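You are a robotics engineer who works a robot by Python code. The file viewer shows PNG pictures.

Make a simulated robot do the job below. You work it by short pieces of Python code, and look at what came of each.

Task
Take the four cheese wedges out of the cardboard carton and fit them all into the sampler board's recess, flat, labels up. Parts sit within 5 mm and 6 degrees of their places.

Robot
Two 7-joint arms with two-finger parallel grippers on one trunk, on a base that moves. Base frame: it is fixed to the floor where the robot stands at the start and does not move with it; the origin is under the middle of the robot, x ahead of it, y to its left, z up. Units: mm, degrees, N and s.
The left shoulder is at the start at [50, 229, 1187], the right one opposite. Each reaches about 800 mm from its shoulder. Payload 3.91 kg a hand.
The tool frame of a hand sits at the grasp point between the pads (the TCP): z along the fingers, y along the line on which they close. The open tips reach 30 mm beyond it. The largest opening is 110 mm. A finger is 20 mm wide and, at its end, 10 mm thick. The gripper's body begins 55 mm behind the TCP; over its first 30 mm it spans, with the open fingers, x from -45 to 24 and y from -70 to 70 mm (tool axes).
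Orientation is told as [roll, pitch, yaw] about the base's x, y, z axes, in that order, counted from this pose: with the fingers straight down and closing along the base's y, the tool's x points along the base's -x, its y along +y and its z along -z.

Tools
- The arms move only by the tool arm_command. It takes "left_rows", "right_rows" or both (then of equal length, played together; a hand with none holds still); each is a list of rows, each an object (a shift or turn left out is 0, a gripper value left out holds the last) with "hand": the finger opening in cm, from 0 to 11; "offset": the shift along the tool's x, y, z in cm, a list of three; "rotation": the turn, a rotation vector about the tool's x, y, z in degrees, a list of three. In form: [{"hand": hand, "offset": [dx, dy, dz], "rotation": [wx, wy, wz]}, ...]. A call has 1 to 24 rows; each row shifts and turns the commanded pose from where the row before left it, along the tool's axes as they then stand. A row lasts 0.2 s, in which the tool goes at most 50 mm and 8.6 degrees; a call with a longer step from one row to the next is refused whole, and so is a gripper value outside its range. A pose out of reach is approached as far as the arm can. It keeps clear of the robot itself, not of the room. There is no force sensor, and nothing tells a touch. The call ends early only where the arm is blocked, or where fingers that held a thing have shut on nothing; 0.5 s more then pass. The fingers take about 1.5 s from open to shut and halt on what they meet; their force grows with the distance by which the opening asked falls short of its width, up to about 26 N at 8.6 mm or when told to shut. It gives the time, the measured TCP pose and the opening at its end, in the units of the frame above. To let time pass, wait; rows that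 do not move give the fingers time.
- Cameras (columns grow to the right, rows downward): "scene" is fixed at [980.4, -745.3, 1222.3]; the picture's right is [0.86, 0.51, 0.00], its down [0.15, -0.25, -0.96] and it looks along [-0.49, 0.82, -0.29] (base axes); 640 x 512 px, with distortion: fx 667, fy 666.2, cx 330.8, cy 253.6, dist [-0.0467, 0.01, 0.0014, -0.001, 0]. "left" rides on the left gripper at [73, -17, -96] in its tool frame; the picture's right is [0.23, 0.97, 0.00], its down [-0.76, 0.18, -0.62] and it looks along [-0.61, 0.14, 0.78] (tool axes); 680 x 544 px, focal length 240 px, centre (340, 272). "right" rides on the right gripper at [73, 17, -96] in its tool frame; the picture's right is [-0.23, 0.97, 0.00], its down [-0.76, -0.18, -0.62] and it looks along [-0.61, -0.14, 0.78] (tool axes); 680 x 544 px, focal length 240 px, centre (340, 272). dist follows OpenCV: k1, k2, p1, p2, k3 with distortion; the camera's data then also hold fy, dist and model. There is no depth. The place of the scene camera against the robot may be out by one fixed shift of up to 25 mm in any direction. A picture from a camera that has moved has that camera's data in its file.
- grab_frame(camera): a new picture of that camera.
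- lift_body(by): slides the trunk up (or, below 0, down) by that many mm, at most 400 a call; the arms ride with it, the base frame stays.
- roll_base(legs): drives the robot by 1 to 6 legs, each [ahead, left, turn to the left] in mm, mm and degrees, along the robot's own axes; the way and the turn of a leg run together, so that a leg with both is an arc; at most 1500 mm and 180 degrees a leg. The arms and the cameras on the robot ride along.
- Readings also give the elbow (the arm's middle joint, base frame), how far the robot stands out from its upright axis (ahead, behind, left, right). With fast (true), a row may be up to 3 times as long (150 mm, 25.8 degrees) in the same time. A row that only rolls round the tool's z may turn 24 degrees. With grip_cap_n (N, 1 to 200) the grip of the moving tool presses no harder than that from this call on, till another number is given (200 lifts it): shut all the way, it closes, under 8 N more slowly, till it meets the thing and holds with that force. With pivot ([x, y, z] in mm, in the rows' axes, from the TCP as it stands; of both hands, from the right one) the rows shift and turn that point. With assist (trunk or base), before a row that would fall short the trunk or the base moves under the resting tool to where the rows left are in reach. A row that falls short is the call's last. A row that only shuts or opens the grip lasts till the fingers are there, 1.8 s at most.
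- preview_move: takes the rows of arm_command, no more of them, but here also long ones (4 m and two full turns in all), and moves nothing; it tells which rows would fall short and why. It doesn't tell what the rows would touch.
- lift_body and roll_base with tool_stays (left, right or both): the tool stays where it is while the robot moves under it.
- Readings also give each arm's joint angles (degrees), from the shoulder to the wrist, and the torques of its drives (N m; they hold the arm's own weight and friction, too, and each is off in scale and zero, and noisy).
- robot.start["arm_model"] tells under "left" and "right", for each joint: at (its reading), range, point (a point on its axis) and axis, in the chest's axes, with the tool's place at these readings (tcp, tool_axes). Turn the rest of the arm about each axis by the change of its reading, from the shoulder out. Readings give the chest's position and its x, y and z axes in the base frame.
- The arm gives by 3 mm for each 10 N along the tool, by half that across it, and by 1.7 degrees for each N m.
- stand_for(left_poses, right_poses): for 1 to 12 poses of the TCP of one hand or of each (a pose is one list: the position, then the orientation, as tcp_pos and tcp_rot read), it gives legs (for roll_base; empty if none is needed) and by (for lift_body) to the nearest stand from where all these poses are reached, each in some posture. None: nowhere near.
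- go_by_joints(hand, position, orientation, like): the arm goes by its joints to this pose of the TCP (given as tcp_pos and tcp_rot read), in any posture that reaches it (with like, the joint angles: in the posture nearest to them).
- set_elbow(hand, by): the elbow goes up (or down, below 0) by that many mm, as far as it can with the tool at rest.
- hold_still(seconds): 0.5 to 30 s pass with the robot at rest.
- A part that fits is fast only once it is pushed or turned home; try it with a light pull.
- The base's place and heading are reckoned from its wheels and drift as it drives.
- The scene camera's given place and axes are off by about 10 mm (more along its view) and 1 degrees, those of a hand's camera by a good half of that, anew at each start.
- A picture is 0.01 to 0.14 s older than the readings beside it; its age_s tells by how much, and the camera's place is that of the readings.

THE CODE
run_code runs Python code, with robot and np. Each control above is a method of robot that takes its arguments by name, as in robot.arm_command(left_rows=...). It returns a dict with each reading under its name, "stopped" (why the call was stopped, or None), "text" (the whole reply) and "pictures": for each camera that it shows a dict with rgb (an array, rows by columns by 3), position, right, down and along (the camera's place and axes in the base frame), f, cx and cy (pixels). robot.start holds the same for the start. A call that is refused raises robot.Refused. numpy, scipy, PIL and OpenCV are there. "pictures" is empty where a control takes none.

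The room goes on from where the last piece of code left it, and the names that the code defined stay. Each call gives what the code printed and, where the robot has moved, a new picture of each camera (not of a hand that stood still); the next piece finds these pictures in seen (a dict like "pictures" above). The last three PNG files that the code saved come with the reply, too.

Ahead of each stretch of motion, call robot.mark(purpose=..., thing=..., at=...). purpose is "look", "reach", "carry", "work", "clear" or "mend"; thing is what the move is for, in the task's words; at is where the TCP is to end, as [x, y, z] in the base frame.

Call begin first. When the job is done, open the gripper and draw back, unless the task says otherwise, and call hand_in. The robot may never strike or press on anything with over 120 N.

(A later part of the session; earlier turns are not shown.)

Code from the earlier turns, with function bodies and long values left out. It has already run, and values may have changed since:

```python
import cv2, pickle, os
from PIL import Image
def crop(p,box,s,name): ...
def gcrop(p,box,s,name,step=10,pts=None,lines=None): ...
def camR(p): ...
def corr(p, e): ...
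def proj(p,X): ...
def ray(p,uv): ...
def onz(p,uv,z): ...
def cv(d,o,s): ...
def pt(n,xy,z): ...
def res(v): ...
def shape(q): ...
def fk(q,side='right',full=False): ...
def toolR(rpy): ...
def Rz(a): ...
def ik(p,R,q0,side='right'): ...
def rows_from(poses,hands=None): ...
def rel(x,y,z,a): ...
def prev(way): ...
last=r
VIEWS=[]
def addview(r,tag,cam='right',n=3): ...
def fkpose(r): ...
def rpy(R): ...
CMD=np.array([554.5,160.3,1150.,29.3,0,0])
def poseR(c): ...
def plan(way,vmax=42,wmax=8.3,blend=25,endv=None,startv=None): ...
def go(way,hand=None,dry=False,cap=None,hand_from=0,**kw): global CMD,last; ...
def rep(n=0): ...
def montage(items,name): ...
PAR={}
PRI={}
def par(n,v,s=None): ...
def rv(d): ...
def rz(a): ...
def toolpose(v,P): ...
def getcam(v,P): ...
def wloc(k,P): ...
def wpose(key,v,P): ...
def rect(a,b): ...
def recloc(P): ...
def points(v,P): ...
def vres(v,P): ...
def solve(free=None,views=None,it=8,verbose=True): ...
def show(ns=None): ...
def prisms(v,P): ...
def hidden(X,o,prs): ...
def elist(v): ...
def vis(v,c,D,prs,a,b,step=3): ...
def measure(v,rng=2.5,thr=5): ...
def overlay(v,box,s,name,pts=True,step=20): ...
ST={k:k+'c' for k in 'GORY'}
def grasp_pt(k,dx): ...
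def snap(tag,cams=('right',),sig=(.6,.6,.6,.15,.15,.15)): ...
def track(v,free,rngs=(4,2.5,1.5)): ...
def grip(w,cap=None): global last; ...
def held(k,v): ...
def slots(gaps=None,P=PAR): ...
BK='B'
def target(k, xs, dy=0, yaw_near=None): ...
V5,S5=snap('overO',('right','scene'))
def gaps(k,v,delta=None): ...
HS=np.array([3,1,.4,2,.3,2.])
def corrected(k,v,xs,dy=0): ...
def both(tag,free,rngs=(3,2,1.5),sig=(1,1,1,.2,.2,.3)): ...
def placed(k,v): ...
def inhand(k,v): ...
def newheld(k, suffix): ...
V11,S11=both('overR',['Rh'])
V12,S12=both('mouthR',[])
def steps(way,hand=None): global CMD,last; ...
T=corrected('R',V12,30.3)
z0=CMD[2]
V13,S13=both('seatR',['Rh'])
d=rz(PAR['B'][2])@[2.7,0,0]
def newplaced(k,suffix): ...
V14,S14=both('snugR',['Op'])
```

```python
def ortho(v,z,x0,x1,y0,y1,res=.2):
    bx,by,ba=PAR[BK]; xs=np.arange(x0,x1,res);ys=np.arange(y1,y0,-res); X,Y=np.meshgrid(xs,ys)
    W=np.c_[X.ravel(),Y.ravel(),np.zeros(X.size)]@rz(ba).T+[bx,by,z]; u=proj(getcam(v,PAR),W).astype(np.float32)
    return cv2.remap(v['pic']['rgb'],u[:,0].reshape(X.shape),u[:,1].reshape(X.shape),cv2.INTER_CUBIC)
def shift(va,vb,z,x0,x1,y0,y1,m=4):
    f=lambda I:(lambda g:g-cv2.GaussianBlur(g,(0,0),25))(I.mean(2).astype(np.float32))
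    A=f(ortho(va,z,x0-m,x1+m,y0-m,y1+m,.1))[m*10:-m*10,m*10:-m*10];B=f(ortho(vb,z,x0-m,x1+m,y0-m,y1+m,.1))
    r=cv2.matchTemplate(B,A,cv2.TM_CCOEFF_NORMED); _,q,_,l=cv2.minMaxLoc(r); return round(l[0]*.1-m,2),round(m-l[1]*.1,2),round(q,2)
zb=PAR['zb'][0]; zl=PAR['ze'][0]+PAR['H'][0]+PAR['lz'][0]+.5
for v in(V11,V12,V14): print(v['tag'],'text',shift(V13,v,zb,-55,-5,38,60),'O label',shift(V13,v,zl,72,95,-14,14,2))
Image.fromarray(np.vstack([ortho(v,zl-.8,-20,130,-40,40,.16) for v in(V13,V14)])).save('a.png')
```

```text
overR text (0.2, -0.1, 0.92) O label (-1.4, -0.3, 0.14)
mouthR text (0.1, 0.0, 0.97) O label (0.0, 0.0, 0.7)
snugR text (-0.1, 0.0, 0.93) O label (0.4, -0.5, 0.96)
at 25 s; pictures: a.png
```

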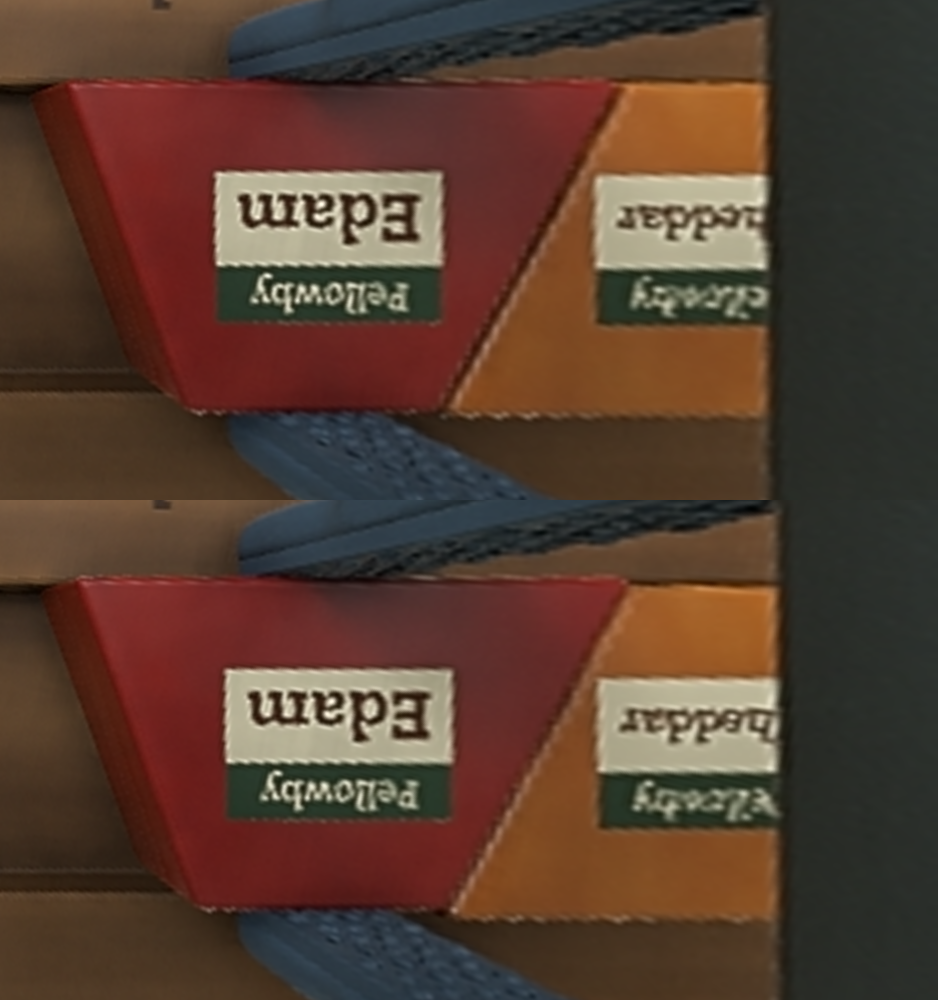

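```python
robot.mark(purpose='clear',thing='Edam cheese wedge',at=CMD[:3].tolist())
grip(68); placed('R',V14)
V15,S15=both('openR',['Rp']); gaps('R',V15)
assert last['right_gripper_width']>64
g,a=grasp_pt('Y',-4); print(g,a)
robot.mark(purpose='reach',thing='Gouda cheese wedge',at=[g[0],g[1],908.5])
go([(CMD[0],CMD[1],985,CMD[3]),(g[0],g[1]+.7,990,a-180),(g[0],g[1]+.7,908.5,a-180)],blend=35,vmax=46,endv=.15)
V16=snap('atY',sig=(1,1,1,.2,.2,.3)); track(V16,[]); inhand('Y',V16)
S16=addview(last,'atY','scene'); S16['cmd']=CMD.copy(); S16['st']=dict(ST)
overlay(S16,(430,235,540,320),10,'a.png',step=10,pts=False)
```

```text
1 rows t 25.7 cmd [ 653.3  264.5  919.4 -252.3    0.     0. ] 
 meas [651.9, 264.6, 920.0] [-0.2, 0.1, 107.4] fk [654.  265.3 922.1] [-0.17, 0.04, 107.47] w 68.7 
 q [79.8, 29.2, -88.8, 83.4, -98.6, 85.2, 156.3] tau [13.46, 0.3, 6.41, -0.01, -0.03, 0.0, 0.01] chest [139.4, 127.3, 1189.2] [-407.0, 96.0]
None
fit [('openRr', 349, 0.17), ('openRs', 441, 0.17)]
n_openR [0.41, -0.84, 0.76, -0.2, -0.14, 0.04] +- [0.13, 0.3, 0.15, 0.13, 0.11, 0.07]
Rp [654.95, 260.87, -71.74, 0.37, -0.06, -0.04] +- [0.11, 0.27, 0.17, 0.18, 0.17, 0.18]
R bottom corners in board frame [[51.35, -25.57, 875.82], [12.11, -25.73, 875.86], [-6.97, 27.12, 875.87], [80.5, 27.47, 875.77]]
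 centre [31.66, 0.82, 901.58] angle 0.22 up in board frame (deg) [0.07, 0.02]
 to walls (near,+end,far,-end) [[0.63, 0.97], [44.12, 73.05], [2.09, 2.24], [119.41, 128.49]]
 to O [1.67, 1.72]
[ 775.8 -247.5] 48.77837685986396
19 rows t 30.0 cmd [ 775.8 -246.8  908.5 -131.2    0.     0. ] 
 meas [774.7, -245.6, 908.0] [0.1, 0.0, -131.1] fk [ 776.6 -245.7  909.8] [0.07, 0.04, -131.15] w 68.7 
 q [69.3, 84.0, -84.0, 68.1, -86.5, 75.6, -36.0] tau [6.23, 5.56, 5.66, -1.39, -0.08, -0.19, -0.02] chest [139.4, 127.3, 1189.2] [-407.0, 96.0]
fit [('atYr', 535, 0.26)]
n_atY [-0.37, 0.41, -0.65, 0.04, -0.13, -0.06] +- [0.04, 0.06, 0.07, 0.06, 0.05, 0.02]
Y in hand [-3.37, 0.98, -17.78] -179.94
at 30 s; pictures: scene, right, a.png
```

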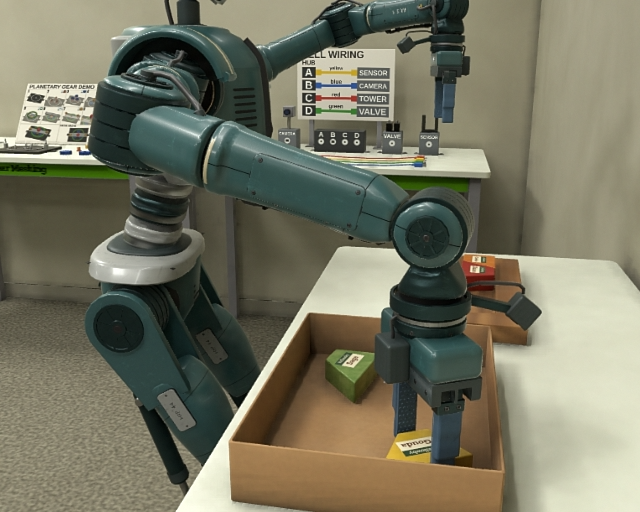

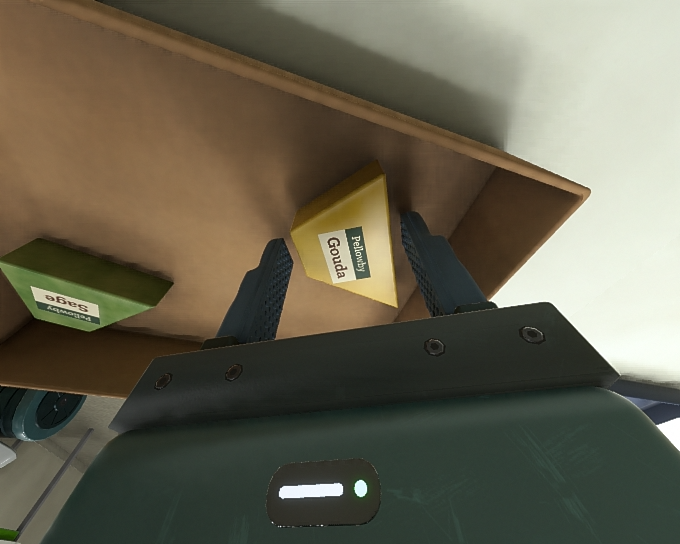

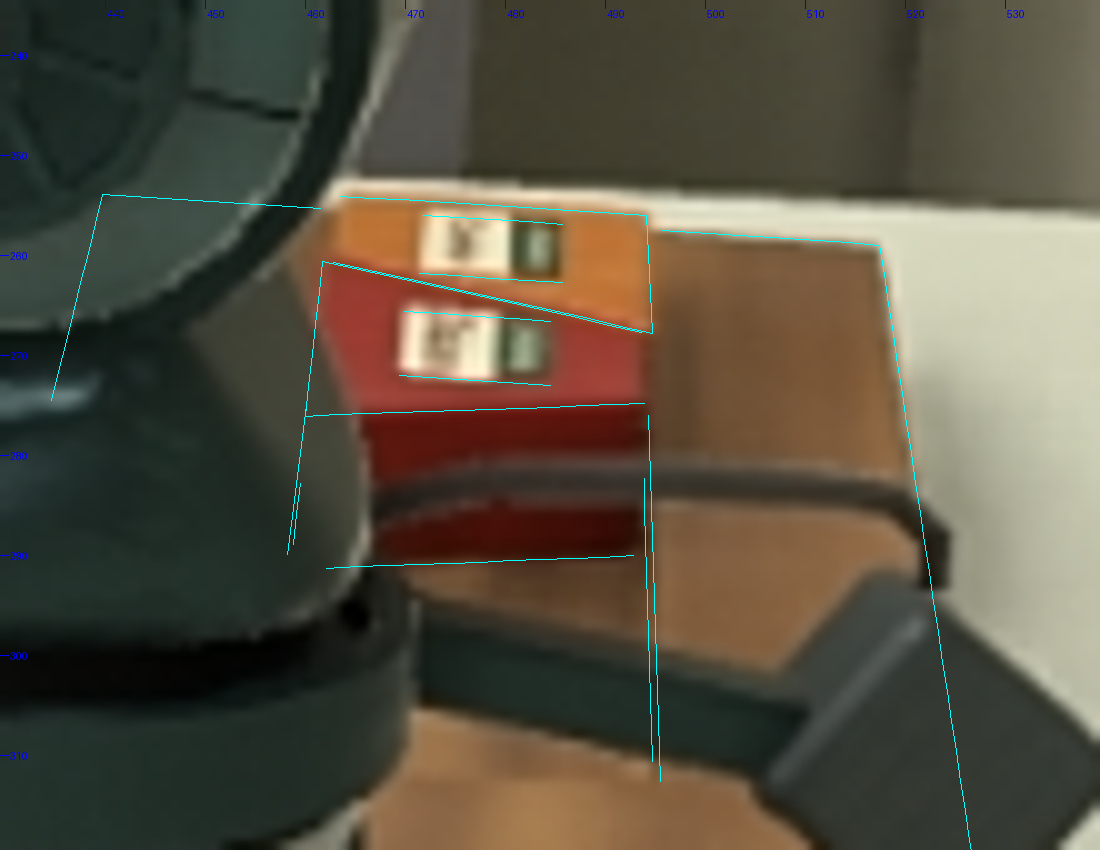

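```python
grip(0,16); held('Y',V16); PRI['Yh']=(PRI['Yh'][0],HS)
V17=snap('gripY',sig=(1,1,1,.2,.2,.3)); track(V17,['Yh'],(2.5,2,1.5))
assert 51<last['right_gripper_width']<56 and abs(PAR['Yh'][3]+18)<2.5
PAR['Yh'][:]=(PAR['Yh']+PRI['Yh'][0])/2
T=target('Y',-30.5,dy=.6,yaw_near=-72); print(T)
robot.mark(purpose='carry',thing='Gouda cheese wedge',at=target('Y',-24,yaw_near=-72)[:3].tolist())
go([(CMD[0],CMD[1],990,CMD[3]),(T[0]+8,T[1]-25,985,T[3]),(T[0],T[1],937,T[3])],blend=30,vmax=46,endv=.12)
newheld('Y','0')
V18,S18=both('overY',['Yh']); solve(verbose=False); show(['eR','B','E','ze','zb','H','Op','Rp','Yh','n_overY','sl','sG','sY']); gaps('Y',V18); gaps('R',V18); gaps('O',V18); print(slots()[:2])
overlay(V18,(160,0,560,340),3.3,'a.png',pts=False)
```

```text
1 rows t 30.9 cmd [ 775.8 -246.8  908.5 -131.2    0.     0. ] 
 meas [774.9, -246.0, 907.7] [0.1, 0.0, -131.1] fk [ 776.8 -245.5  908.9] [0.08, 0.03, -131.05] w 53.8 
 q [69.2, 83.9, -84.0, 68.0, -86.5, 75.5, -36.1] tau [6.32, 4.93, 5.67, -1.37, -0.07, -0.17, -0.03] chest [139.4, 127.3, 1189.2] [-408.0, 95.0]
None
fit [('gripYr', 539, 0.18)]
n_gripY [-0.36, 0.34, -0.64, -0.19, -0.14, -0.04] +- [0.07, 0.17, 0.13, 0.09, 0.06, 0.04]
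Yh [-2.92, 0.22, -180.53, -17.47, -0.23, 0.92] +- [0.16, 0.05, 0.13, 0.25, 0.27, 0.25]
[675.2 198.8 918.8 -71.7]
14 rows t 34.2 cmd [675.2 198.8 937.  -71.7   0.    0. ] 
 meas [674.4, 196.6, 938.0] [0.3, 0.1, -71.8] fk [674.8 197.9 938.3] [0.39, 0.13, -71.68] w 53.5 
 q [77.0, 40.8, -82.4, 91.0, -100.1, 88.9, -29.4] tau [12.73, 1.29, 6.7, 0.24, -0.14, -0.21, 0.02] chest [138.3, 127.0, 1189.0] [-408.0, 95.0]
fit [('overYr', 432, 0.22), ('overYs', 336, 0.21)]
n_overY [-0.43, -0.49, 0.6, 0.15, -0.52, 0.32] +- [0.11, 0.11, 0.14, 0.11, 0.09, 0.07]
Yh [-3.56, 0.24, -179.92, -17.14, -0.2, -0.24] +- [0.13, 0.05, 0.14, 0.22, 0.26, 0.24]
eR [-2.85, -1.15, -0.57, -0.19, 0.48, -0.51] +- [0.17, 0.28, 0.36, 0.05, 0.05, 0.05]
B [665.23, 231.16, 108.06] +- [0.25, 0.28, 0.05]
E [-127.99, 124.6, 124.38, -118.15, 0.09, 55.85] +- [0.47, 0.19, 0.19, 0.48, 0.05, 0.08]
ze [875.09] +- [0.47]
zb [886.29] +- [0.45]
H [25.82] +- [0.07]
Op [634.59, 328.44, 108.45, 0.13, -0.02, 0.01] +- [0.39, 0.46, 0.33, 0.26, 0.2, 0.19]
Rp [654.91, 261.16, -71.92, 0.22, -0.04, -0.03] +- [0.29, 0.45, 0.13, 0.19, 0.17, 0.18]
Yh [-3.45, 0.19, -179.94, -17.23, -0.17, -0.17] +- [0.21, 0.11, 0.15, 0.44, 0.26, 0.24]
n_overY [-0.23, -0.41, 0.14, 0.11, -0.21, 0.19] +- [0.31, 0.45, 0.26, 0.13, 0.13, 0.09]
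sl [9.56, 41.56, 19.2, 29.43, 0.23] +- [0.33, 0.21, 0.11, 0.16, 0.12]
sG [32.46] +- [0.23]
sY [31.31] +- [0.12]
Y bottom corners in board frame [[-46.67, 27.04, 894.1], [-15.36, 27.3, 894.03], [4.29, -25.5, 894.05], [-87.78, -26.28, 894.26]]
 centre [-30.73, 0.72, 919.92] angle 0.49 up in board frame (deg) [0.13, 0.07]
 to walls (near,+end,far,-end) [[0.71, 0.98], [120.11, 139.95], [1.55, 2.33], [30.18, 79.92]]
 to O [43.07, 85.64]
 to R [7.12, 7.58]
R bottom corners in board frame [[51.36, -25.98, 875.31], [12.04, -25.98, 875.34], [-7.17, 26.98, 875.34], [80.78, 27.0, 875.27]]
 centre [31.71, 0.51, 901.14] angle 0.01 up in board frame (deg) [0.04, 0.01]
 to walls (near,+end,far,-end) [[1.02, 1.04], [43.81, 73.03], [1.85, 1.86], [118.8, 128.53]]
 to O [1.14, 1.54]
O bottom corners in board frame [[81.16, 25.32, 875.24], [122.43, 25.6, 875.23], [123.03, -27.37, 875.21], [52.09, -27.85, 875.23]]
 centre [101.98, -1.03, 901.05] angle 0.39 up in board frame (deg) [0.01, -0.01]
 to walls (near,+end,far,-end) [[2.42, 2.7], [1.36, 2.15], [-0.02, 0.46], [167.66, 205.51]]
 to R [1.15, 1.55]
({'G': np.float64(-100.43757893095592), 'Y': np.float64(-25.371154278675434), 'R': np.float64(30.76356950545887), 'O': np.float64(102.1161065803946)}, np.float64(8.103957012700704))
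at 34 s; pictures: scene, right, a.png
```

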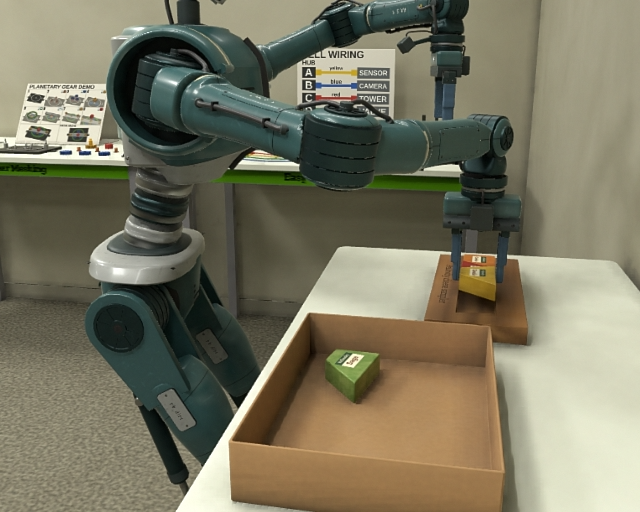

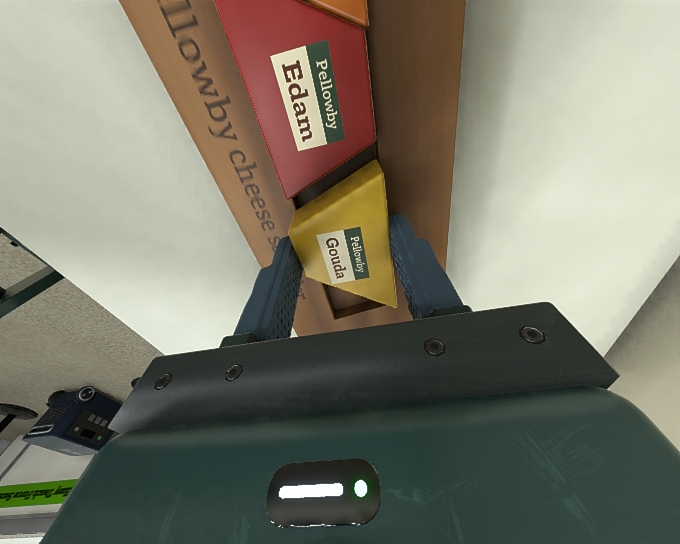

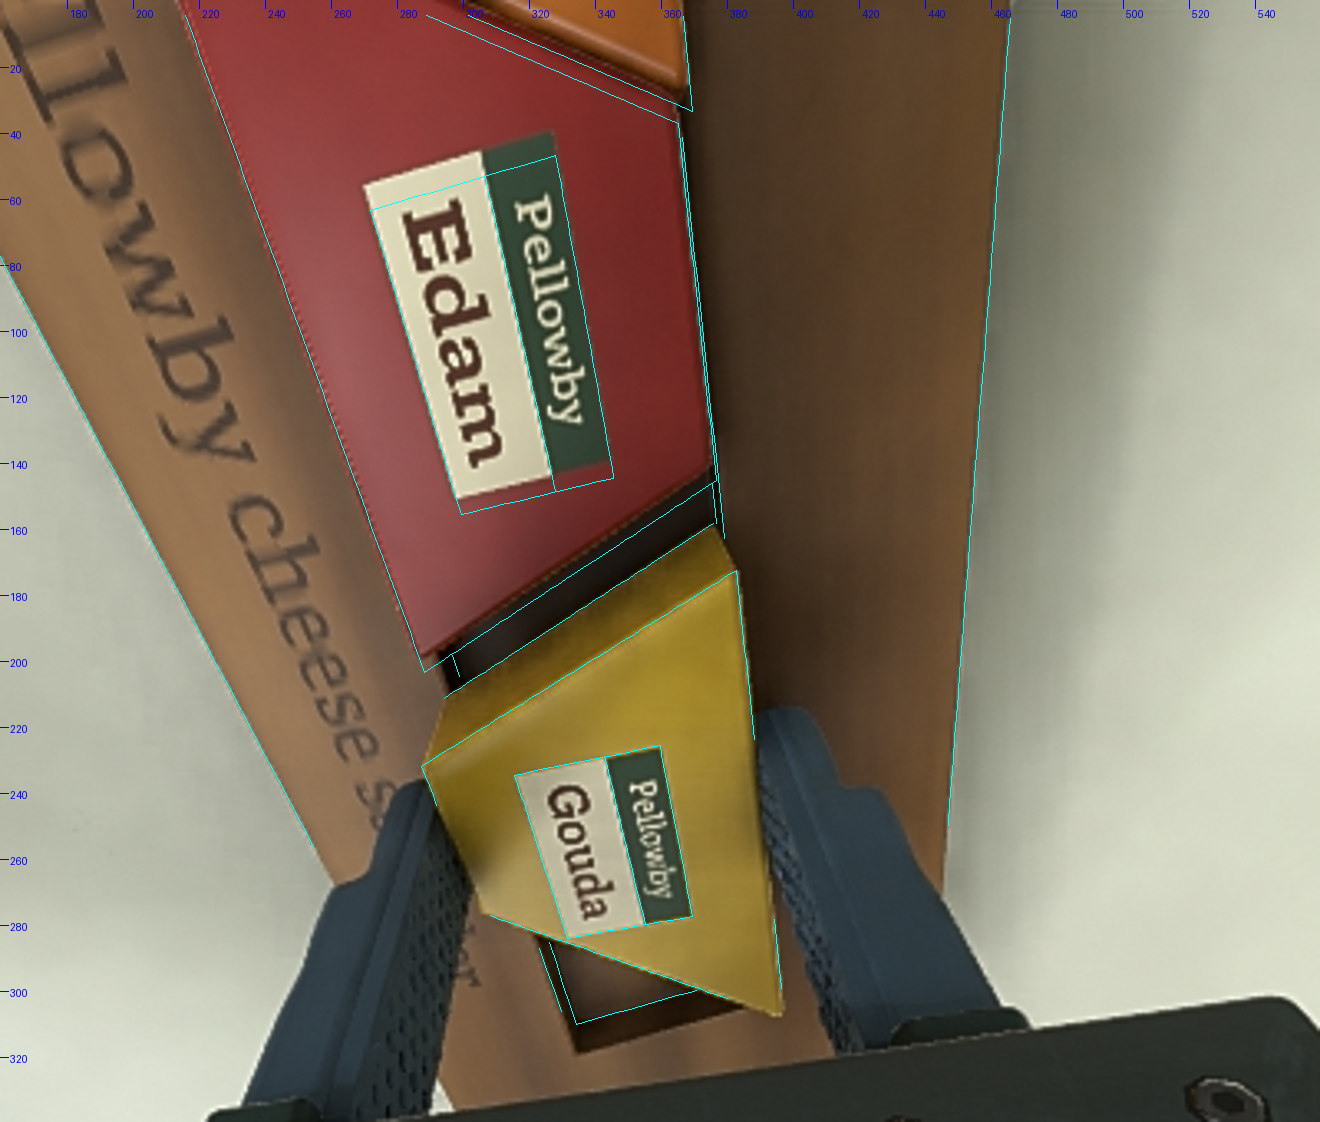

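```python
V18['obs']=cv(dict(RL4=(363,186),RL1=(553,131),RL2=(610,461),RL3=(457,499),E1=(577,1053)),(160,0),3.3)
PRI['n_overY'][1][:3]=2
V18['edges']=[e for e in V18['edges'] if e[0][0] in 'YB']
solve(['n_overY'],[V18],it=20)
for i in range(2):
    for v in (V18,S18): measure(v,2)
    solve(verbose=False)
show(['eR','B','E','ze','zb','H','Op','Rp','Yh','n_overY','sl','sG','sY']); gaps('Y',V18); gaps('R',V18); gaps('O',V18); print(slots()[:2])
zb=PAR['zb'][0]
print('text',shift(V11,V18,zb,-15,12,38,58),shift(V5,V18,zb,20,60,38,58))
overlay(V18,(160,0,560,340),3.3,'a.png',pts=False)
Image.fromarray(np.vstack([ortho(v,zb,-140,140,10,75,.22) for v in(V5,V11,V15,V18)])).save('b.png')
```

```text
fit [('overYr', 259, 0.17)]
eR [-2.84, -1.1, -0.46, -0.18, 0.48, -0.5] +- [0.17, 0.28, 0.36, 0.05, 0.05, 0.05]
B [665.24, 231.01, 108.06] +- [0.26, 0.27, 0.05]
E [-128.31, 124.62, 124.41, -118.18, 0.09, 55.81] +- [0.46, 0.19, 0.19, 0.48, 0.05, 0.08]
ze [875.15] +- [0.47]
zb [886.31] +- [0.45]
H [25.79] +- [0.07]
Op [634.57, 329.03, 108.24, 0.04, 0.0, 0.02] +- [0.41, 0.48, 0.38, 0.23, 0.2, 0.19]
Rp [654.76, 261.61, -72.03, 0.18, 0.04, -0.07] +- [0.29, 0.41, 0.12, 0.17, 0.17, 0.18]
Yh [-3.4, 0.19, -179.96, -17.2, -0.14, 0.1] +- [0.2, 0.11, 0.15, 0.44, 0.25, 0.23]
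n_overY [0.31, -2.17, -0.22, 0.31, -0.15, 0.18] +- [0.31, 0.44, 0.26, 0.12, 0.13, 0.09]
sl [9.57, 41.59, 19.11, 29.44, 0.24] +- [0.33, 0.21, 0.11, 0.14, 0.12]
sG [32.43] +- [0.23]
sY [31.35] +- [0.12]
Y bottom corners in board frame [[-48.13, 27.04, 893.66], [-16.78, 27.29, 893.86], [2.76, -25.52, 894.06], [-89.29, -26.26, 893.49]]
 centre [-32.4, 0.72, 919.59] angle 0.46 up in board frame (deg) [-0.35, 0.09]
 to walls (near,+end,far,-end) [[0.7, 0.96], [121.65, 141.39], [1.55, 2.3], [28.7, 78.72]]
 to O [44.88, 87.5]
 to R [9.11, 9.65]
R bottom corners in board frame [[52.0, -26.07, 875.37], [12.62, -26.01, 875.36], [-6.41, 26.98, 875.28], [81.52, 26.85, 875.31]]
 centre [32.34, 0.48, 901.12] angle -0.09 up in board frame (deg) [-0.02, 0.08]
 to walls (near,+end,far,-end) [[1.01, 1.15], [43.09, 72.41], [1.74, 1.81], [119.75, 129.02]]
 to O [1.22, 1.5]
O bottom corners in board frame [[82.01, 25.2, 875.2], [123.25, 25.33, 875.2], [123.65, -27.64, 875.19], [52.73, -27.86, 875.18]]
 centre [102.71, -1.23, 900.98] angle 0.18 up in board frame (deg) [-0.01, -0.01]
 to walls (near,+end,far,-end) [[2.67, 2.79], [0.76, 1.36], [-0.04, 0.18], [168.16, 206.44]]
 to R [1.23, 1.51]
({'G': np.float64(-100.58312343076288), 'Y': np.float64(-25.438992786600437), 'R': np.float64(30.700743562399158), 'O': np.float64(102.110974827492)}, np.float64(8.299459303792702))
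text (-0.5, 0.1, 0.98) (0.0, 0.1, 0.28)
at 34 s; pictures: a.png, b.png
```

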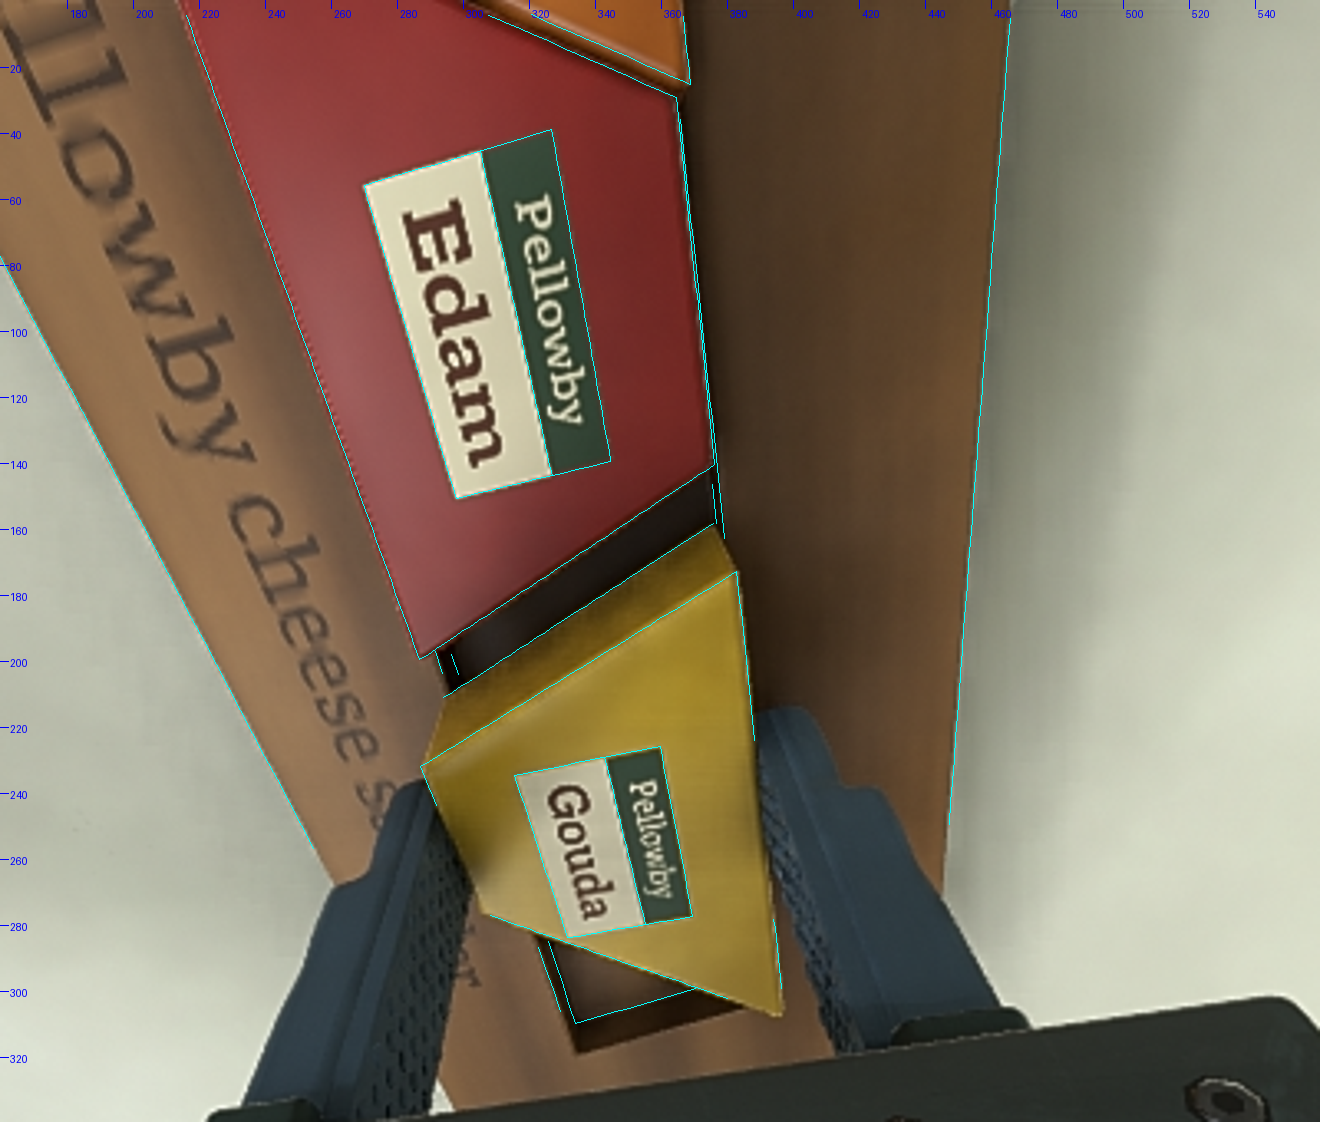

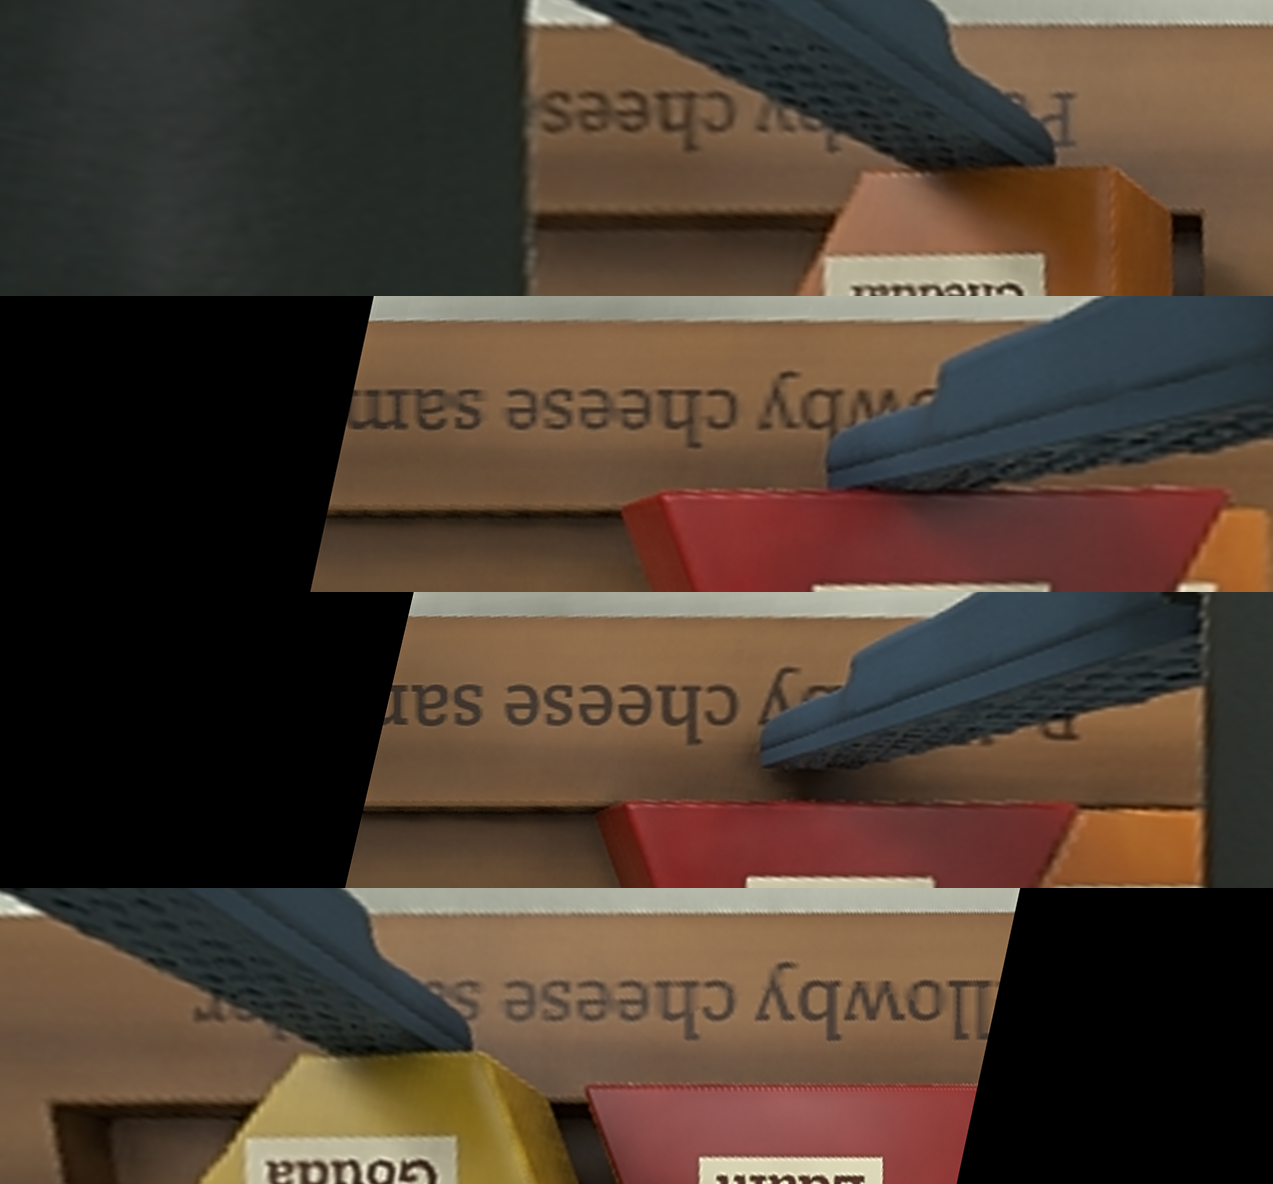

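```python
def both(tag,free,rngs=(5,3,2,1.5),sig=(1.5,1.5,1.5,.2,.2,.3),init=None):
    vs=snap(tag,('right','scene'),sig)
    if init is not None: PAR['n_'+tag][:]=init
    else:
        a,b=fkpose(last); a=a-np.array(last['chest position'])+[139,126.9,1187.6]; PAR['n_'+tag][:3]=a-CMD[:3]
    for rng in rngs:
        measure(vs[0],rng); measure(vs[1],min(rng,2))
        solve(['n_'+tag]+free,vs,verbose=rng==rngs[-1],it=15)
    show(['n_'+tag]+free); return vs
T=corrected('Y',V18,-28,dy=.4); print(T)
steps([(CMD[0]*.3+T[0]*.7,CMD[1]*.3+T[1]*.7,934,T[3]),(T[0],T[1],932,T[3])])
V19,S19=both('mouthY',[]); gaps('Y',V19); print(corrected('Y',V19,-25))
overlay(V19,(200,0,480,340),3,'a.png',pts=False)
```

```text
[674.  203.1 918.4 -72.2]
2 rows t 35.1 cmd [674.  203.1 932.  -72.2   0.    0. ] 
 meas [674.6, 202.2, 933.0] [0.0, 0.0, -72.0] fk [673.9 202.7 933.3] [0.11, 0.11, -72.16] w 53.5 
 q [76.6, 39.8, -82.6, 90.0, -100.3, 88.6, -28.9] tau [12.83, 1.44, 6.7, 0.31, -0.14, -0.2, -0.03] chest [138.2, 127.0, 1189.0] [-408.0, 95.0]
fit [('mouthYr', 483, 0.26), ('mouthYs', 351, 0.19)]
n_mouthY [0.32, -1.73, -0.37, 0.2, 0.03, 0.22] +- [0.09, 0.08, 0.14, 0.12, 0.08, 0.06]
Y bottom corners in board frame [[-43.08, 26.85, 888.62], [-11.73, 26.88, 888.78], [7.42, -26.07, 888.78], [-84.63, -26.14, 888.3]]
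 centre [-27.52, 0.33, 914.44] angle 0.04 up in board frame (deg) [-0.3, -0.11]
 to walls (near,+end,far,-end) [[1.12, 1.14], [116.99, 136.34], [1.67, 1.74], [33.31, 83.65]]
 to O [40.53, 82.88]
 to R [4.91, 5.04]
[673.5 205.6 918.5 -72.2]
at 35 s; pictures: scene, right, a.png
```

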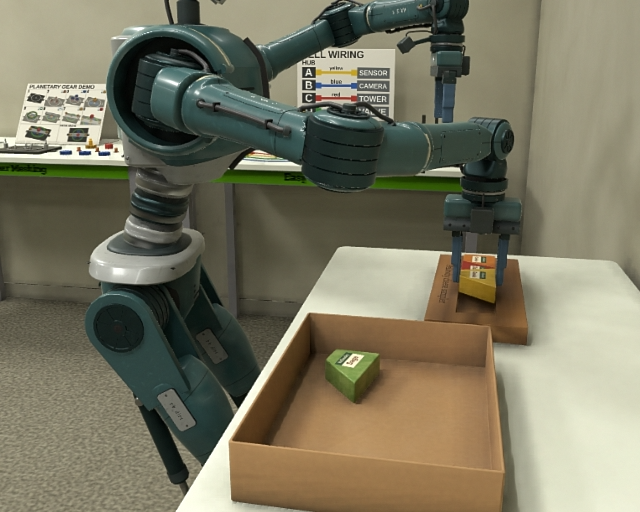

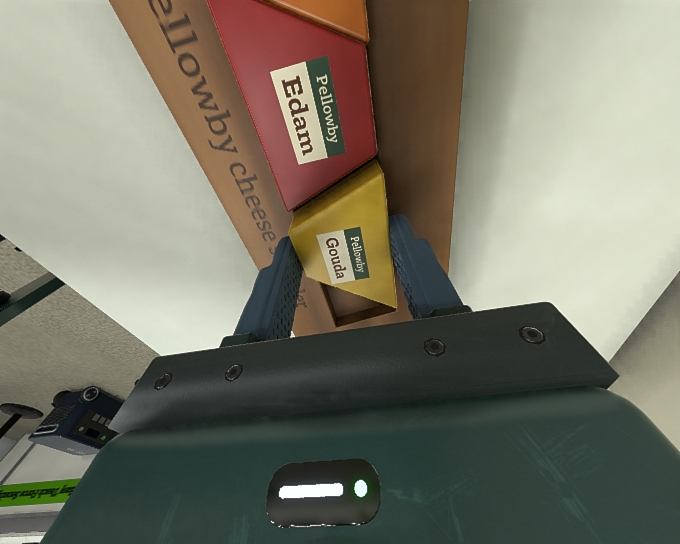

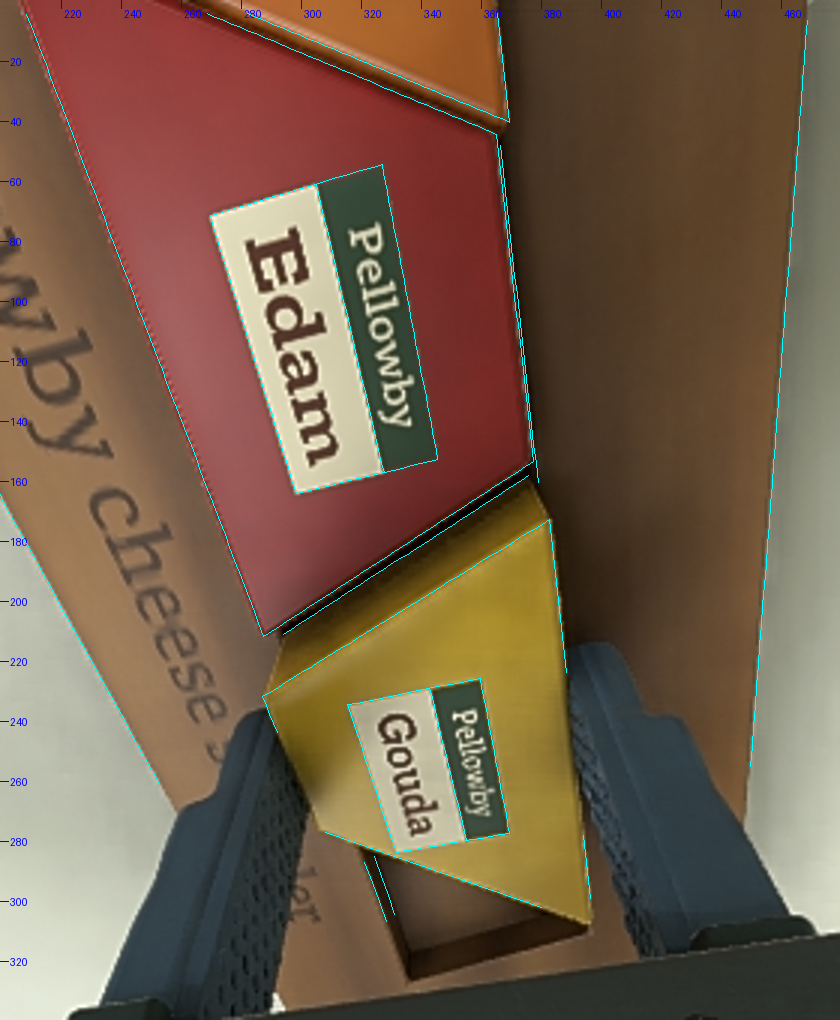

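```python
A=corrected('Y',V19,-26.8,dy=.1);B=corrected('Y',V19,-25.3,dy=-.3);C=corrected('Y',V19,-22.6,dy=-.8)
steps([(A[0],A[1],927.5,A[3]),(B[0],B[1],922.5,B[3]),(C[0],C[1],919.8,C[3]),(C[0],C[1],C[2]-.2,C[3])])
newheld('Y','1'); newplaced('R','0'); newplaced('O','1')
V20,S20=both('seatY',['Yh','Rp']); gaps('Y',V20); gaps('R',V20)
print('text',shift(V19,V20,zb,0,55,38,58))
overlay(V20,(200,0,480,350),3,'a.png',pts=False)
```

```text
4 rows t 36.1 cmd [673.5 208.2 918.3 -72.2   0.    0. ] 
 meas [673.7, 207.3, 919.0] [0.0, 0.0, -71.9] fk [672.9 208.3 920.1] [-0.03, 0.06, -71.93] w 53.5 
 q [75.5, 38.5, -83.2, 88.6, -101.2, 87.4, -29.1] tau [12.24, 1.36, 6.39, 0.58, -0.19, -0.36, 0.07] chest [138.2, 126.9, 1189.0] [-408.0, 95.0]
fit [('seatYr', 440, 0.2), ('seatYs', 359, 0.2)]
n_seatY [0.64, -1.02, 0.73, 0.13, -0.02, 0.43] +- [0.13, 0.08, 0.15, 0.13, 0.09, 0.07]
Yh [-3.06, 0.17, -180.1, -17.53, -0.11, 0.16] +- [0.14, 0.05, 0.14, 0.19, 0.26, 0.24]
Rp [654.53, 261.7, -71.69, 0.18, 0.09, -0.09] +- [0.09, 0.07, 0.15, 0.15, 0.19, 0.19]
Y bottom corners in board frame [[-37.91, 25.26, 875.69], [-6.56, 25.29, 875.84], [12.61, -27.65, 875.88], [-79.45, -27.75, 875.44]]
 centre [-22.33, -1.23, 901.53] angle 0.06 up in board frame (deg) [-0.27, -0.05]
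 to walls (near,+end,far,-end) [[2.7, 2.73], [111.79, 131.17], [0.06, 0.17], [38.13, 88.45]]
 to O [35.23, 77.59]
 to R [0.73, 0.91]
R bottom corners in board frame [[52.34, -25.78, 875.41], [12.96, -25.95, 875.37], [-6.38, 26.93, 875.24], [81.55, 27.31, 875.34]]
 centre [32.51, 0.67, 901.13] angle 0.25 up in board frame (deg) [-0.06, 0.11]
 to walls (near,+end,far,-end) [[0.68, 1.06], [43.06, 72.07], [1.87, 2.04], [119.78, 129.37]]
 to O [1.35, 1.42]
text (-0.2, 0.0, 0.98)
at 36 s; pictures: scene, right, a.png
```

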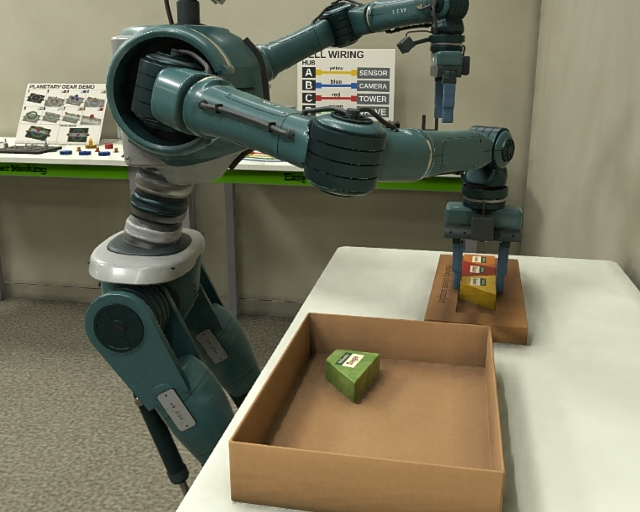

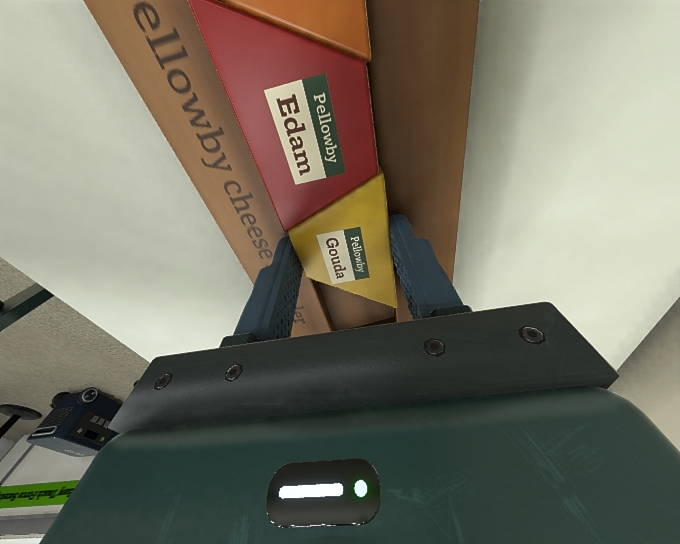

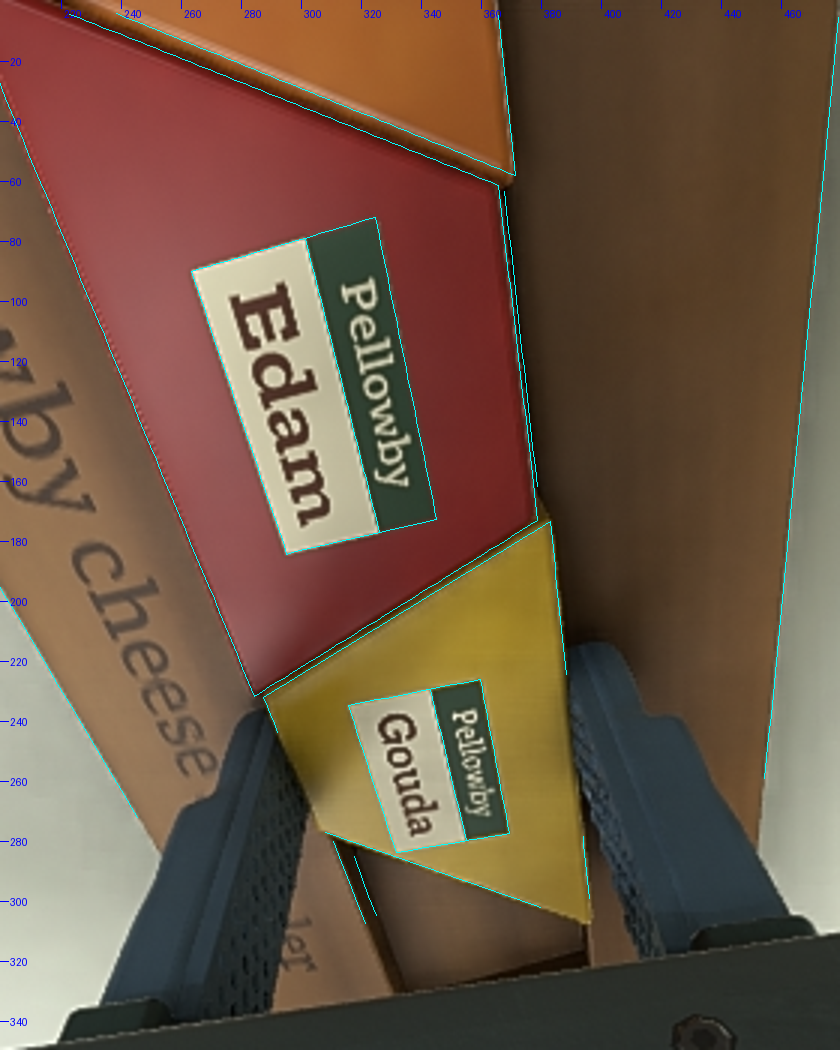

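```python
robot.mark(purpose='clear',thing='Gouda cheese wedge',at=CMD[:3].tolist())
grip(67); placed('Y',V20)
V21,S21=both('openY',['Yp'],init=PAR['n_seatY'],rngs=(3,2,1.5)); gaps('Y',V21)
assert last['right_gripper_width']>63
g,a=grasp_pt('G',-4.5); print(g,a)
robot.mark(purpose='reach',thing='Sage cheese wedge',at=[g[0],g[1],908.5])
go([(CMD[0],CMD[1],985,CMD[3]),(g[0],g[1],990,a-180),(g[0],g[1],908.5,a-180)],blend=35,vmax=46,endv=.15)
V22=snap('atG',sig=(1.5,1.5,1.5,.2,.2,.3)); track(V22,[],(6,4,2.5,1.5)); inhand('G',V22)
S22=addview(last,'atG','scene'); S22['cmd']=CMD.copy(); S22['st']=dict(ST)
overlay(S22,(415,240,540,350),9,'a.png',step=10,pts=False)
```

```text
1 rows t 36.7 cmd [673.5 208.2 918.3 -72.2   0.    0. ] 
 meas [673.2, 207.6, 918.1] [0.1, 0.0, -71.9] fk [673.6 207.8 918.8] [0.1, -0.01, -71.99] w 66.3 
 q [75.4, 38.6, -83.3, 88.6, -101.4, 87.2, -29.1] tau [12.65, 0.68, 6.38, 0.25, -0.09, -0.12, 0.03] chest [138.2, 127.1, 1189.0] [-408.0, 95.0]
None
fit [('openYr', 458, 0.18), ('openYs', 359, 0.2)]
n_openY [0.58, -0.97, -0.37, 0.11, -0.12, 0.43] +- [0.07, 0.06, 0.14, 0.11, 0.07, 0.06]
Yp [673.35, 209.95, 108.01, 0.3, 0.04, 0.04] +- [0.08, 0.13, 0.17, 0.16, 0.17, 0.18]
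Y bottom corners in board frame [[-38.16, 25.33, 875.45], [-6.81, 25.3, 875.47], [12.26, -27.68, 875.47], [-79.8, -27.6, 875.39]]
 centre [-22.53, -1.18, 901.24] angle -0.05 up in board frame (deg) [-0.05, -0.02]
 to walls (near,+end,far,-end) [[2.66, 2.69], [112.15, 131.41], [0.13, 0.22], [37.8, 88.22]]
 to O [35.52, 77.81]
 to R [0.96, 1.25]
[ 629.1 -119.5] 97.29026358046775
12 rows t 39.6 cmd [ 629.1 -119.5  908.5  -82.7    0.     0. ] 
 meas [628.4, -120.8, 906.3] [-0.1, 0.1, -82.6] fk [ 628.7 -119.7  907. ] [-0.1, 0.11, -82.5] w 66.3 
 q [64.2, 96.6, -84.4, 116.5, -96.4, 70.8, -47.1] tau [3.88, 5.47, 5.45, -0.19, -0.16, -0.21, -0.03] chest [138.1, 127.1, 1189.0] [-408.0, 95.0]
fit [('atGr', 299, 0.32)]
n_atG [0.83, 0.74, 0.5, -0.21, -0.12, 0.17] +- [0.07, 0.06, 0.13, 0.12, 0.15, 0.07]
G in hand [-3.95, -0.93, -18.97] 179.83
at 40 s; pictures: scene, right, a.png
```

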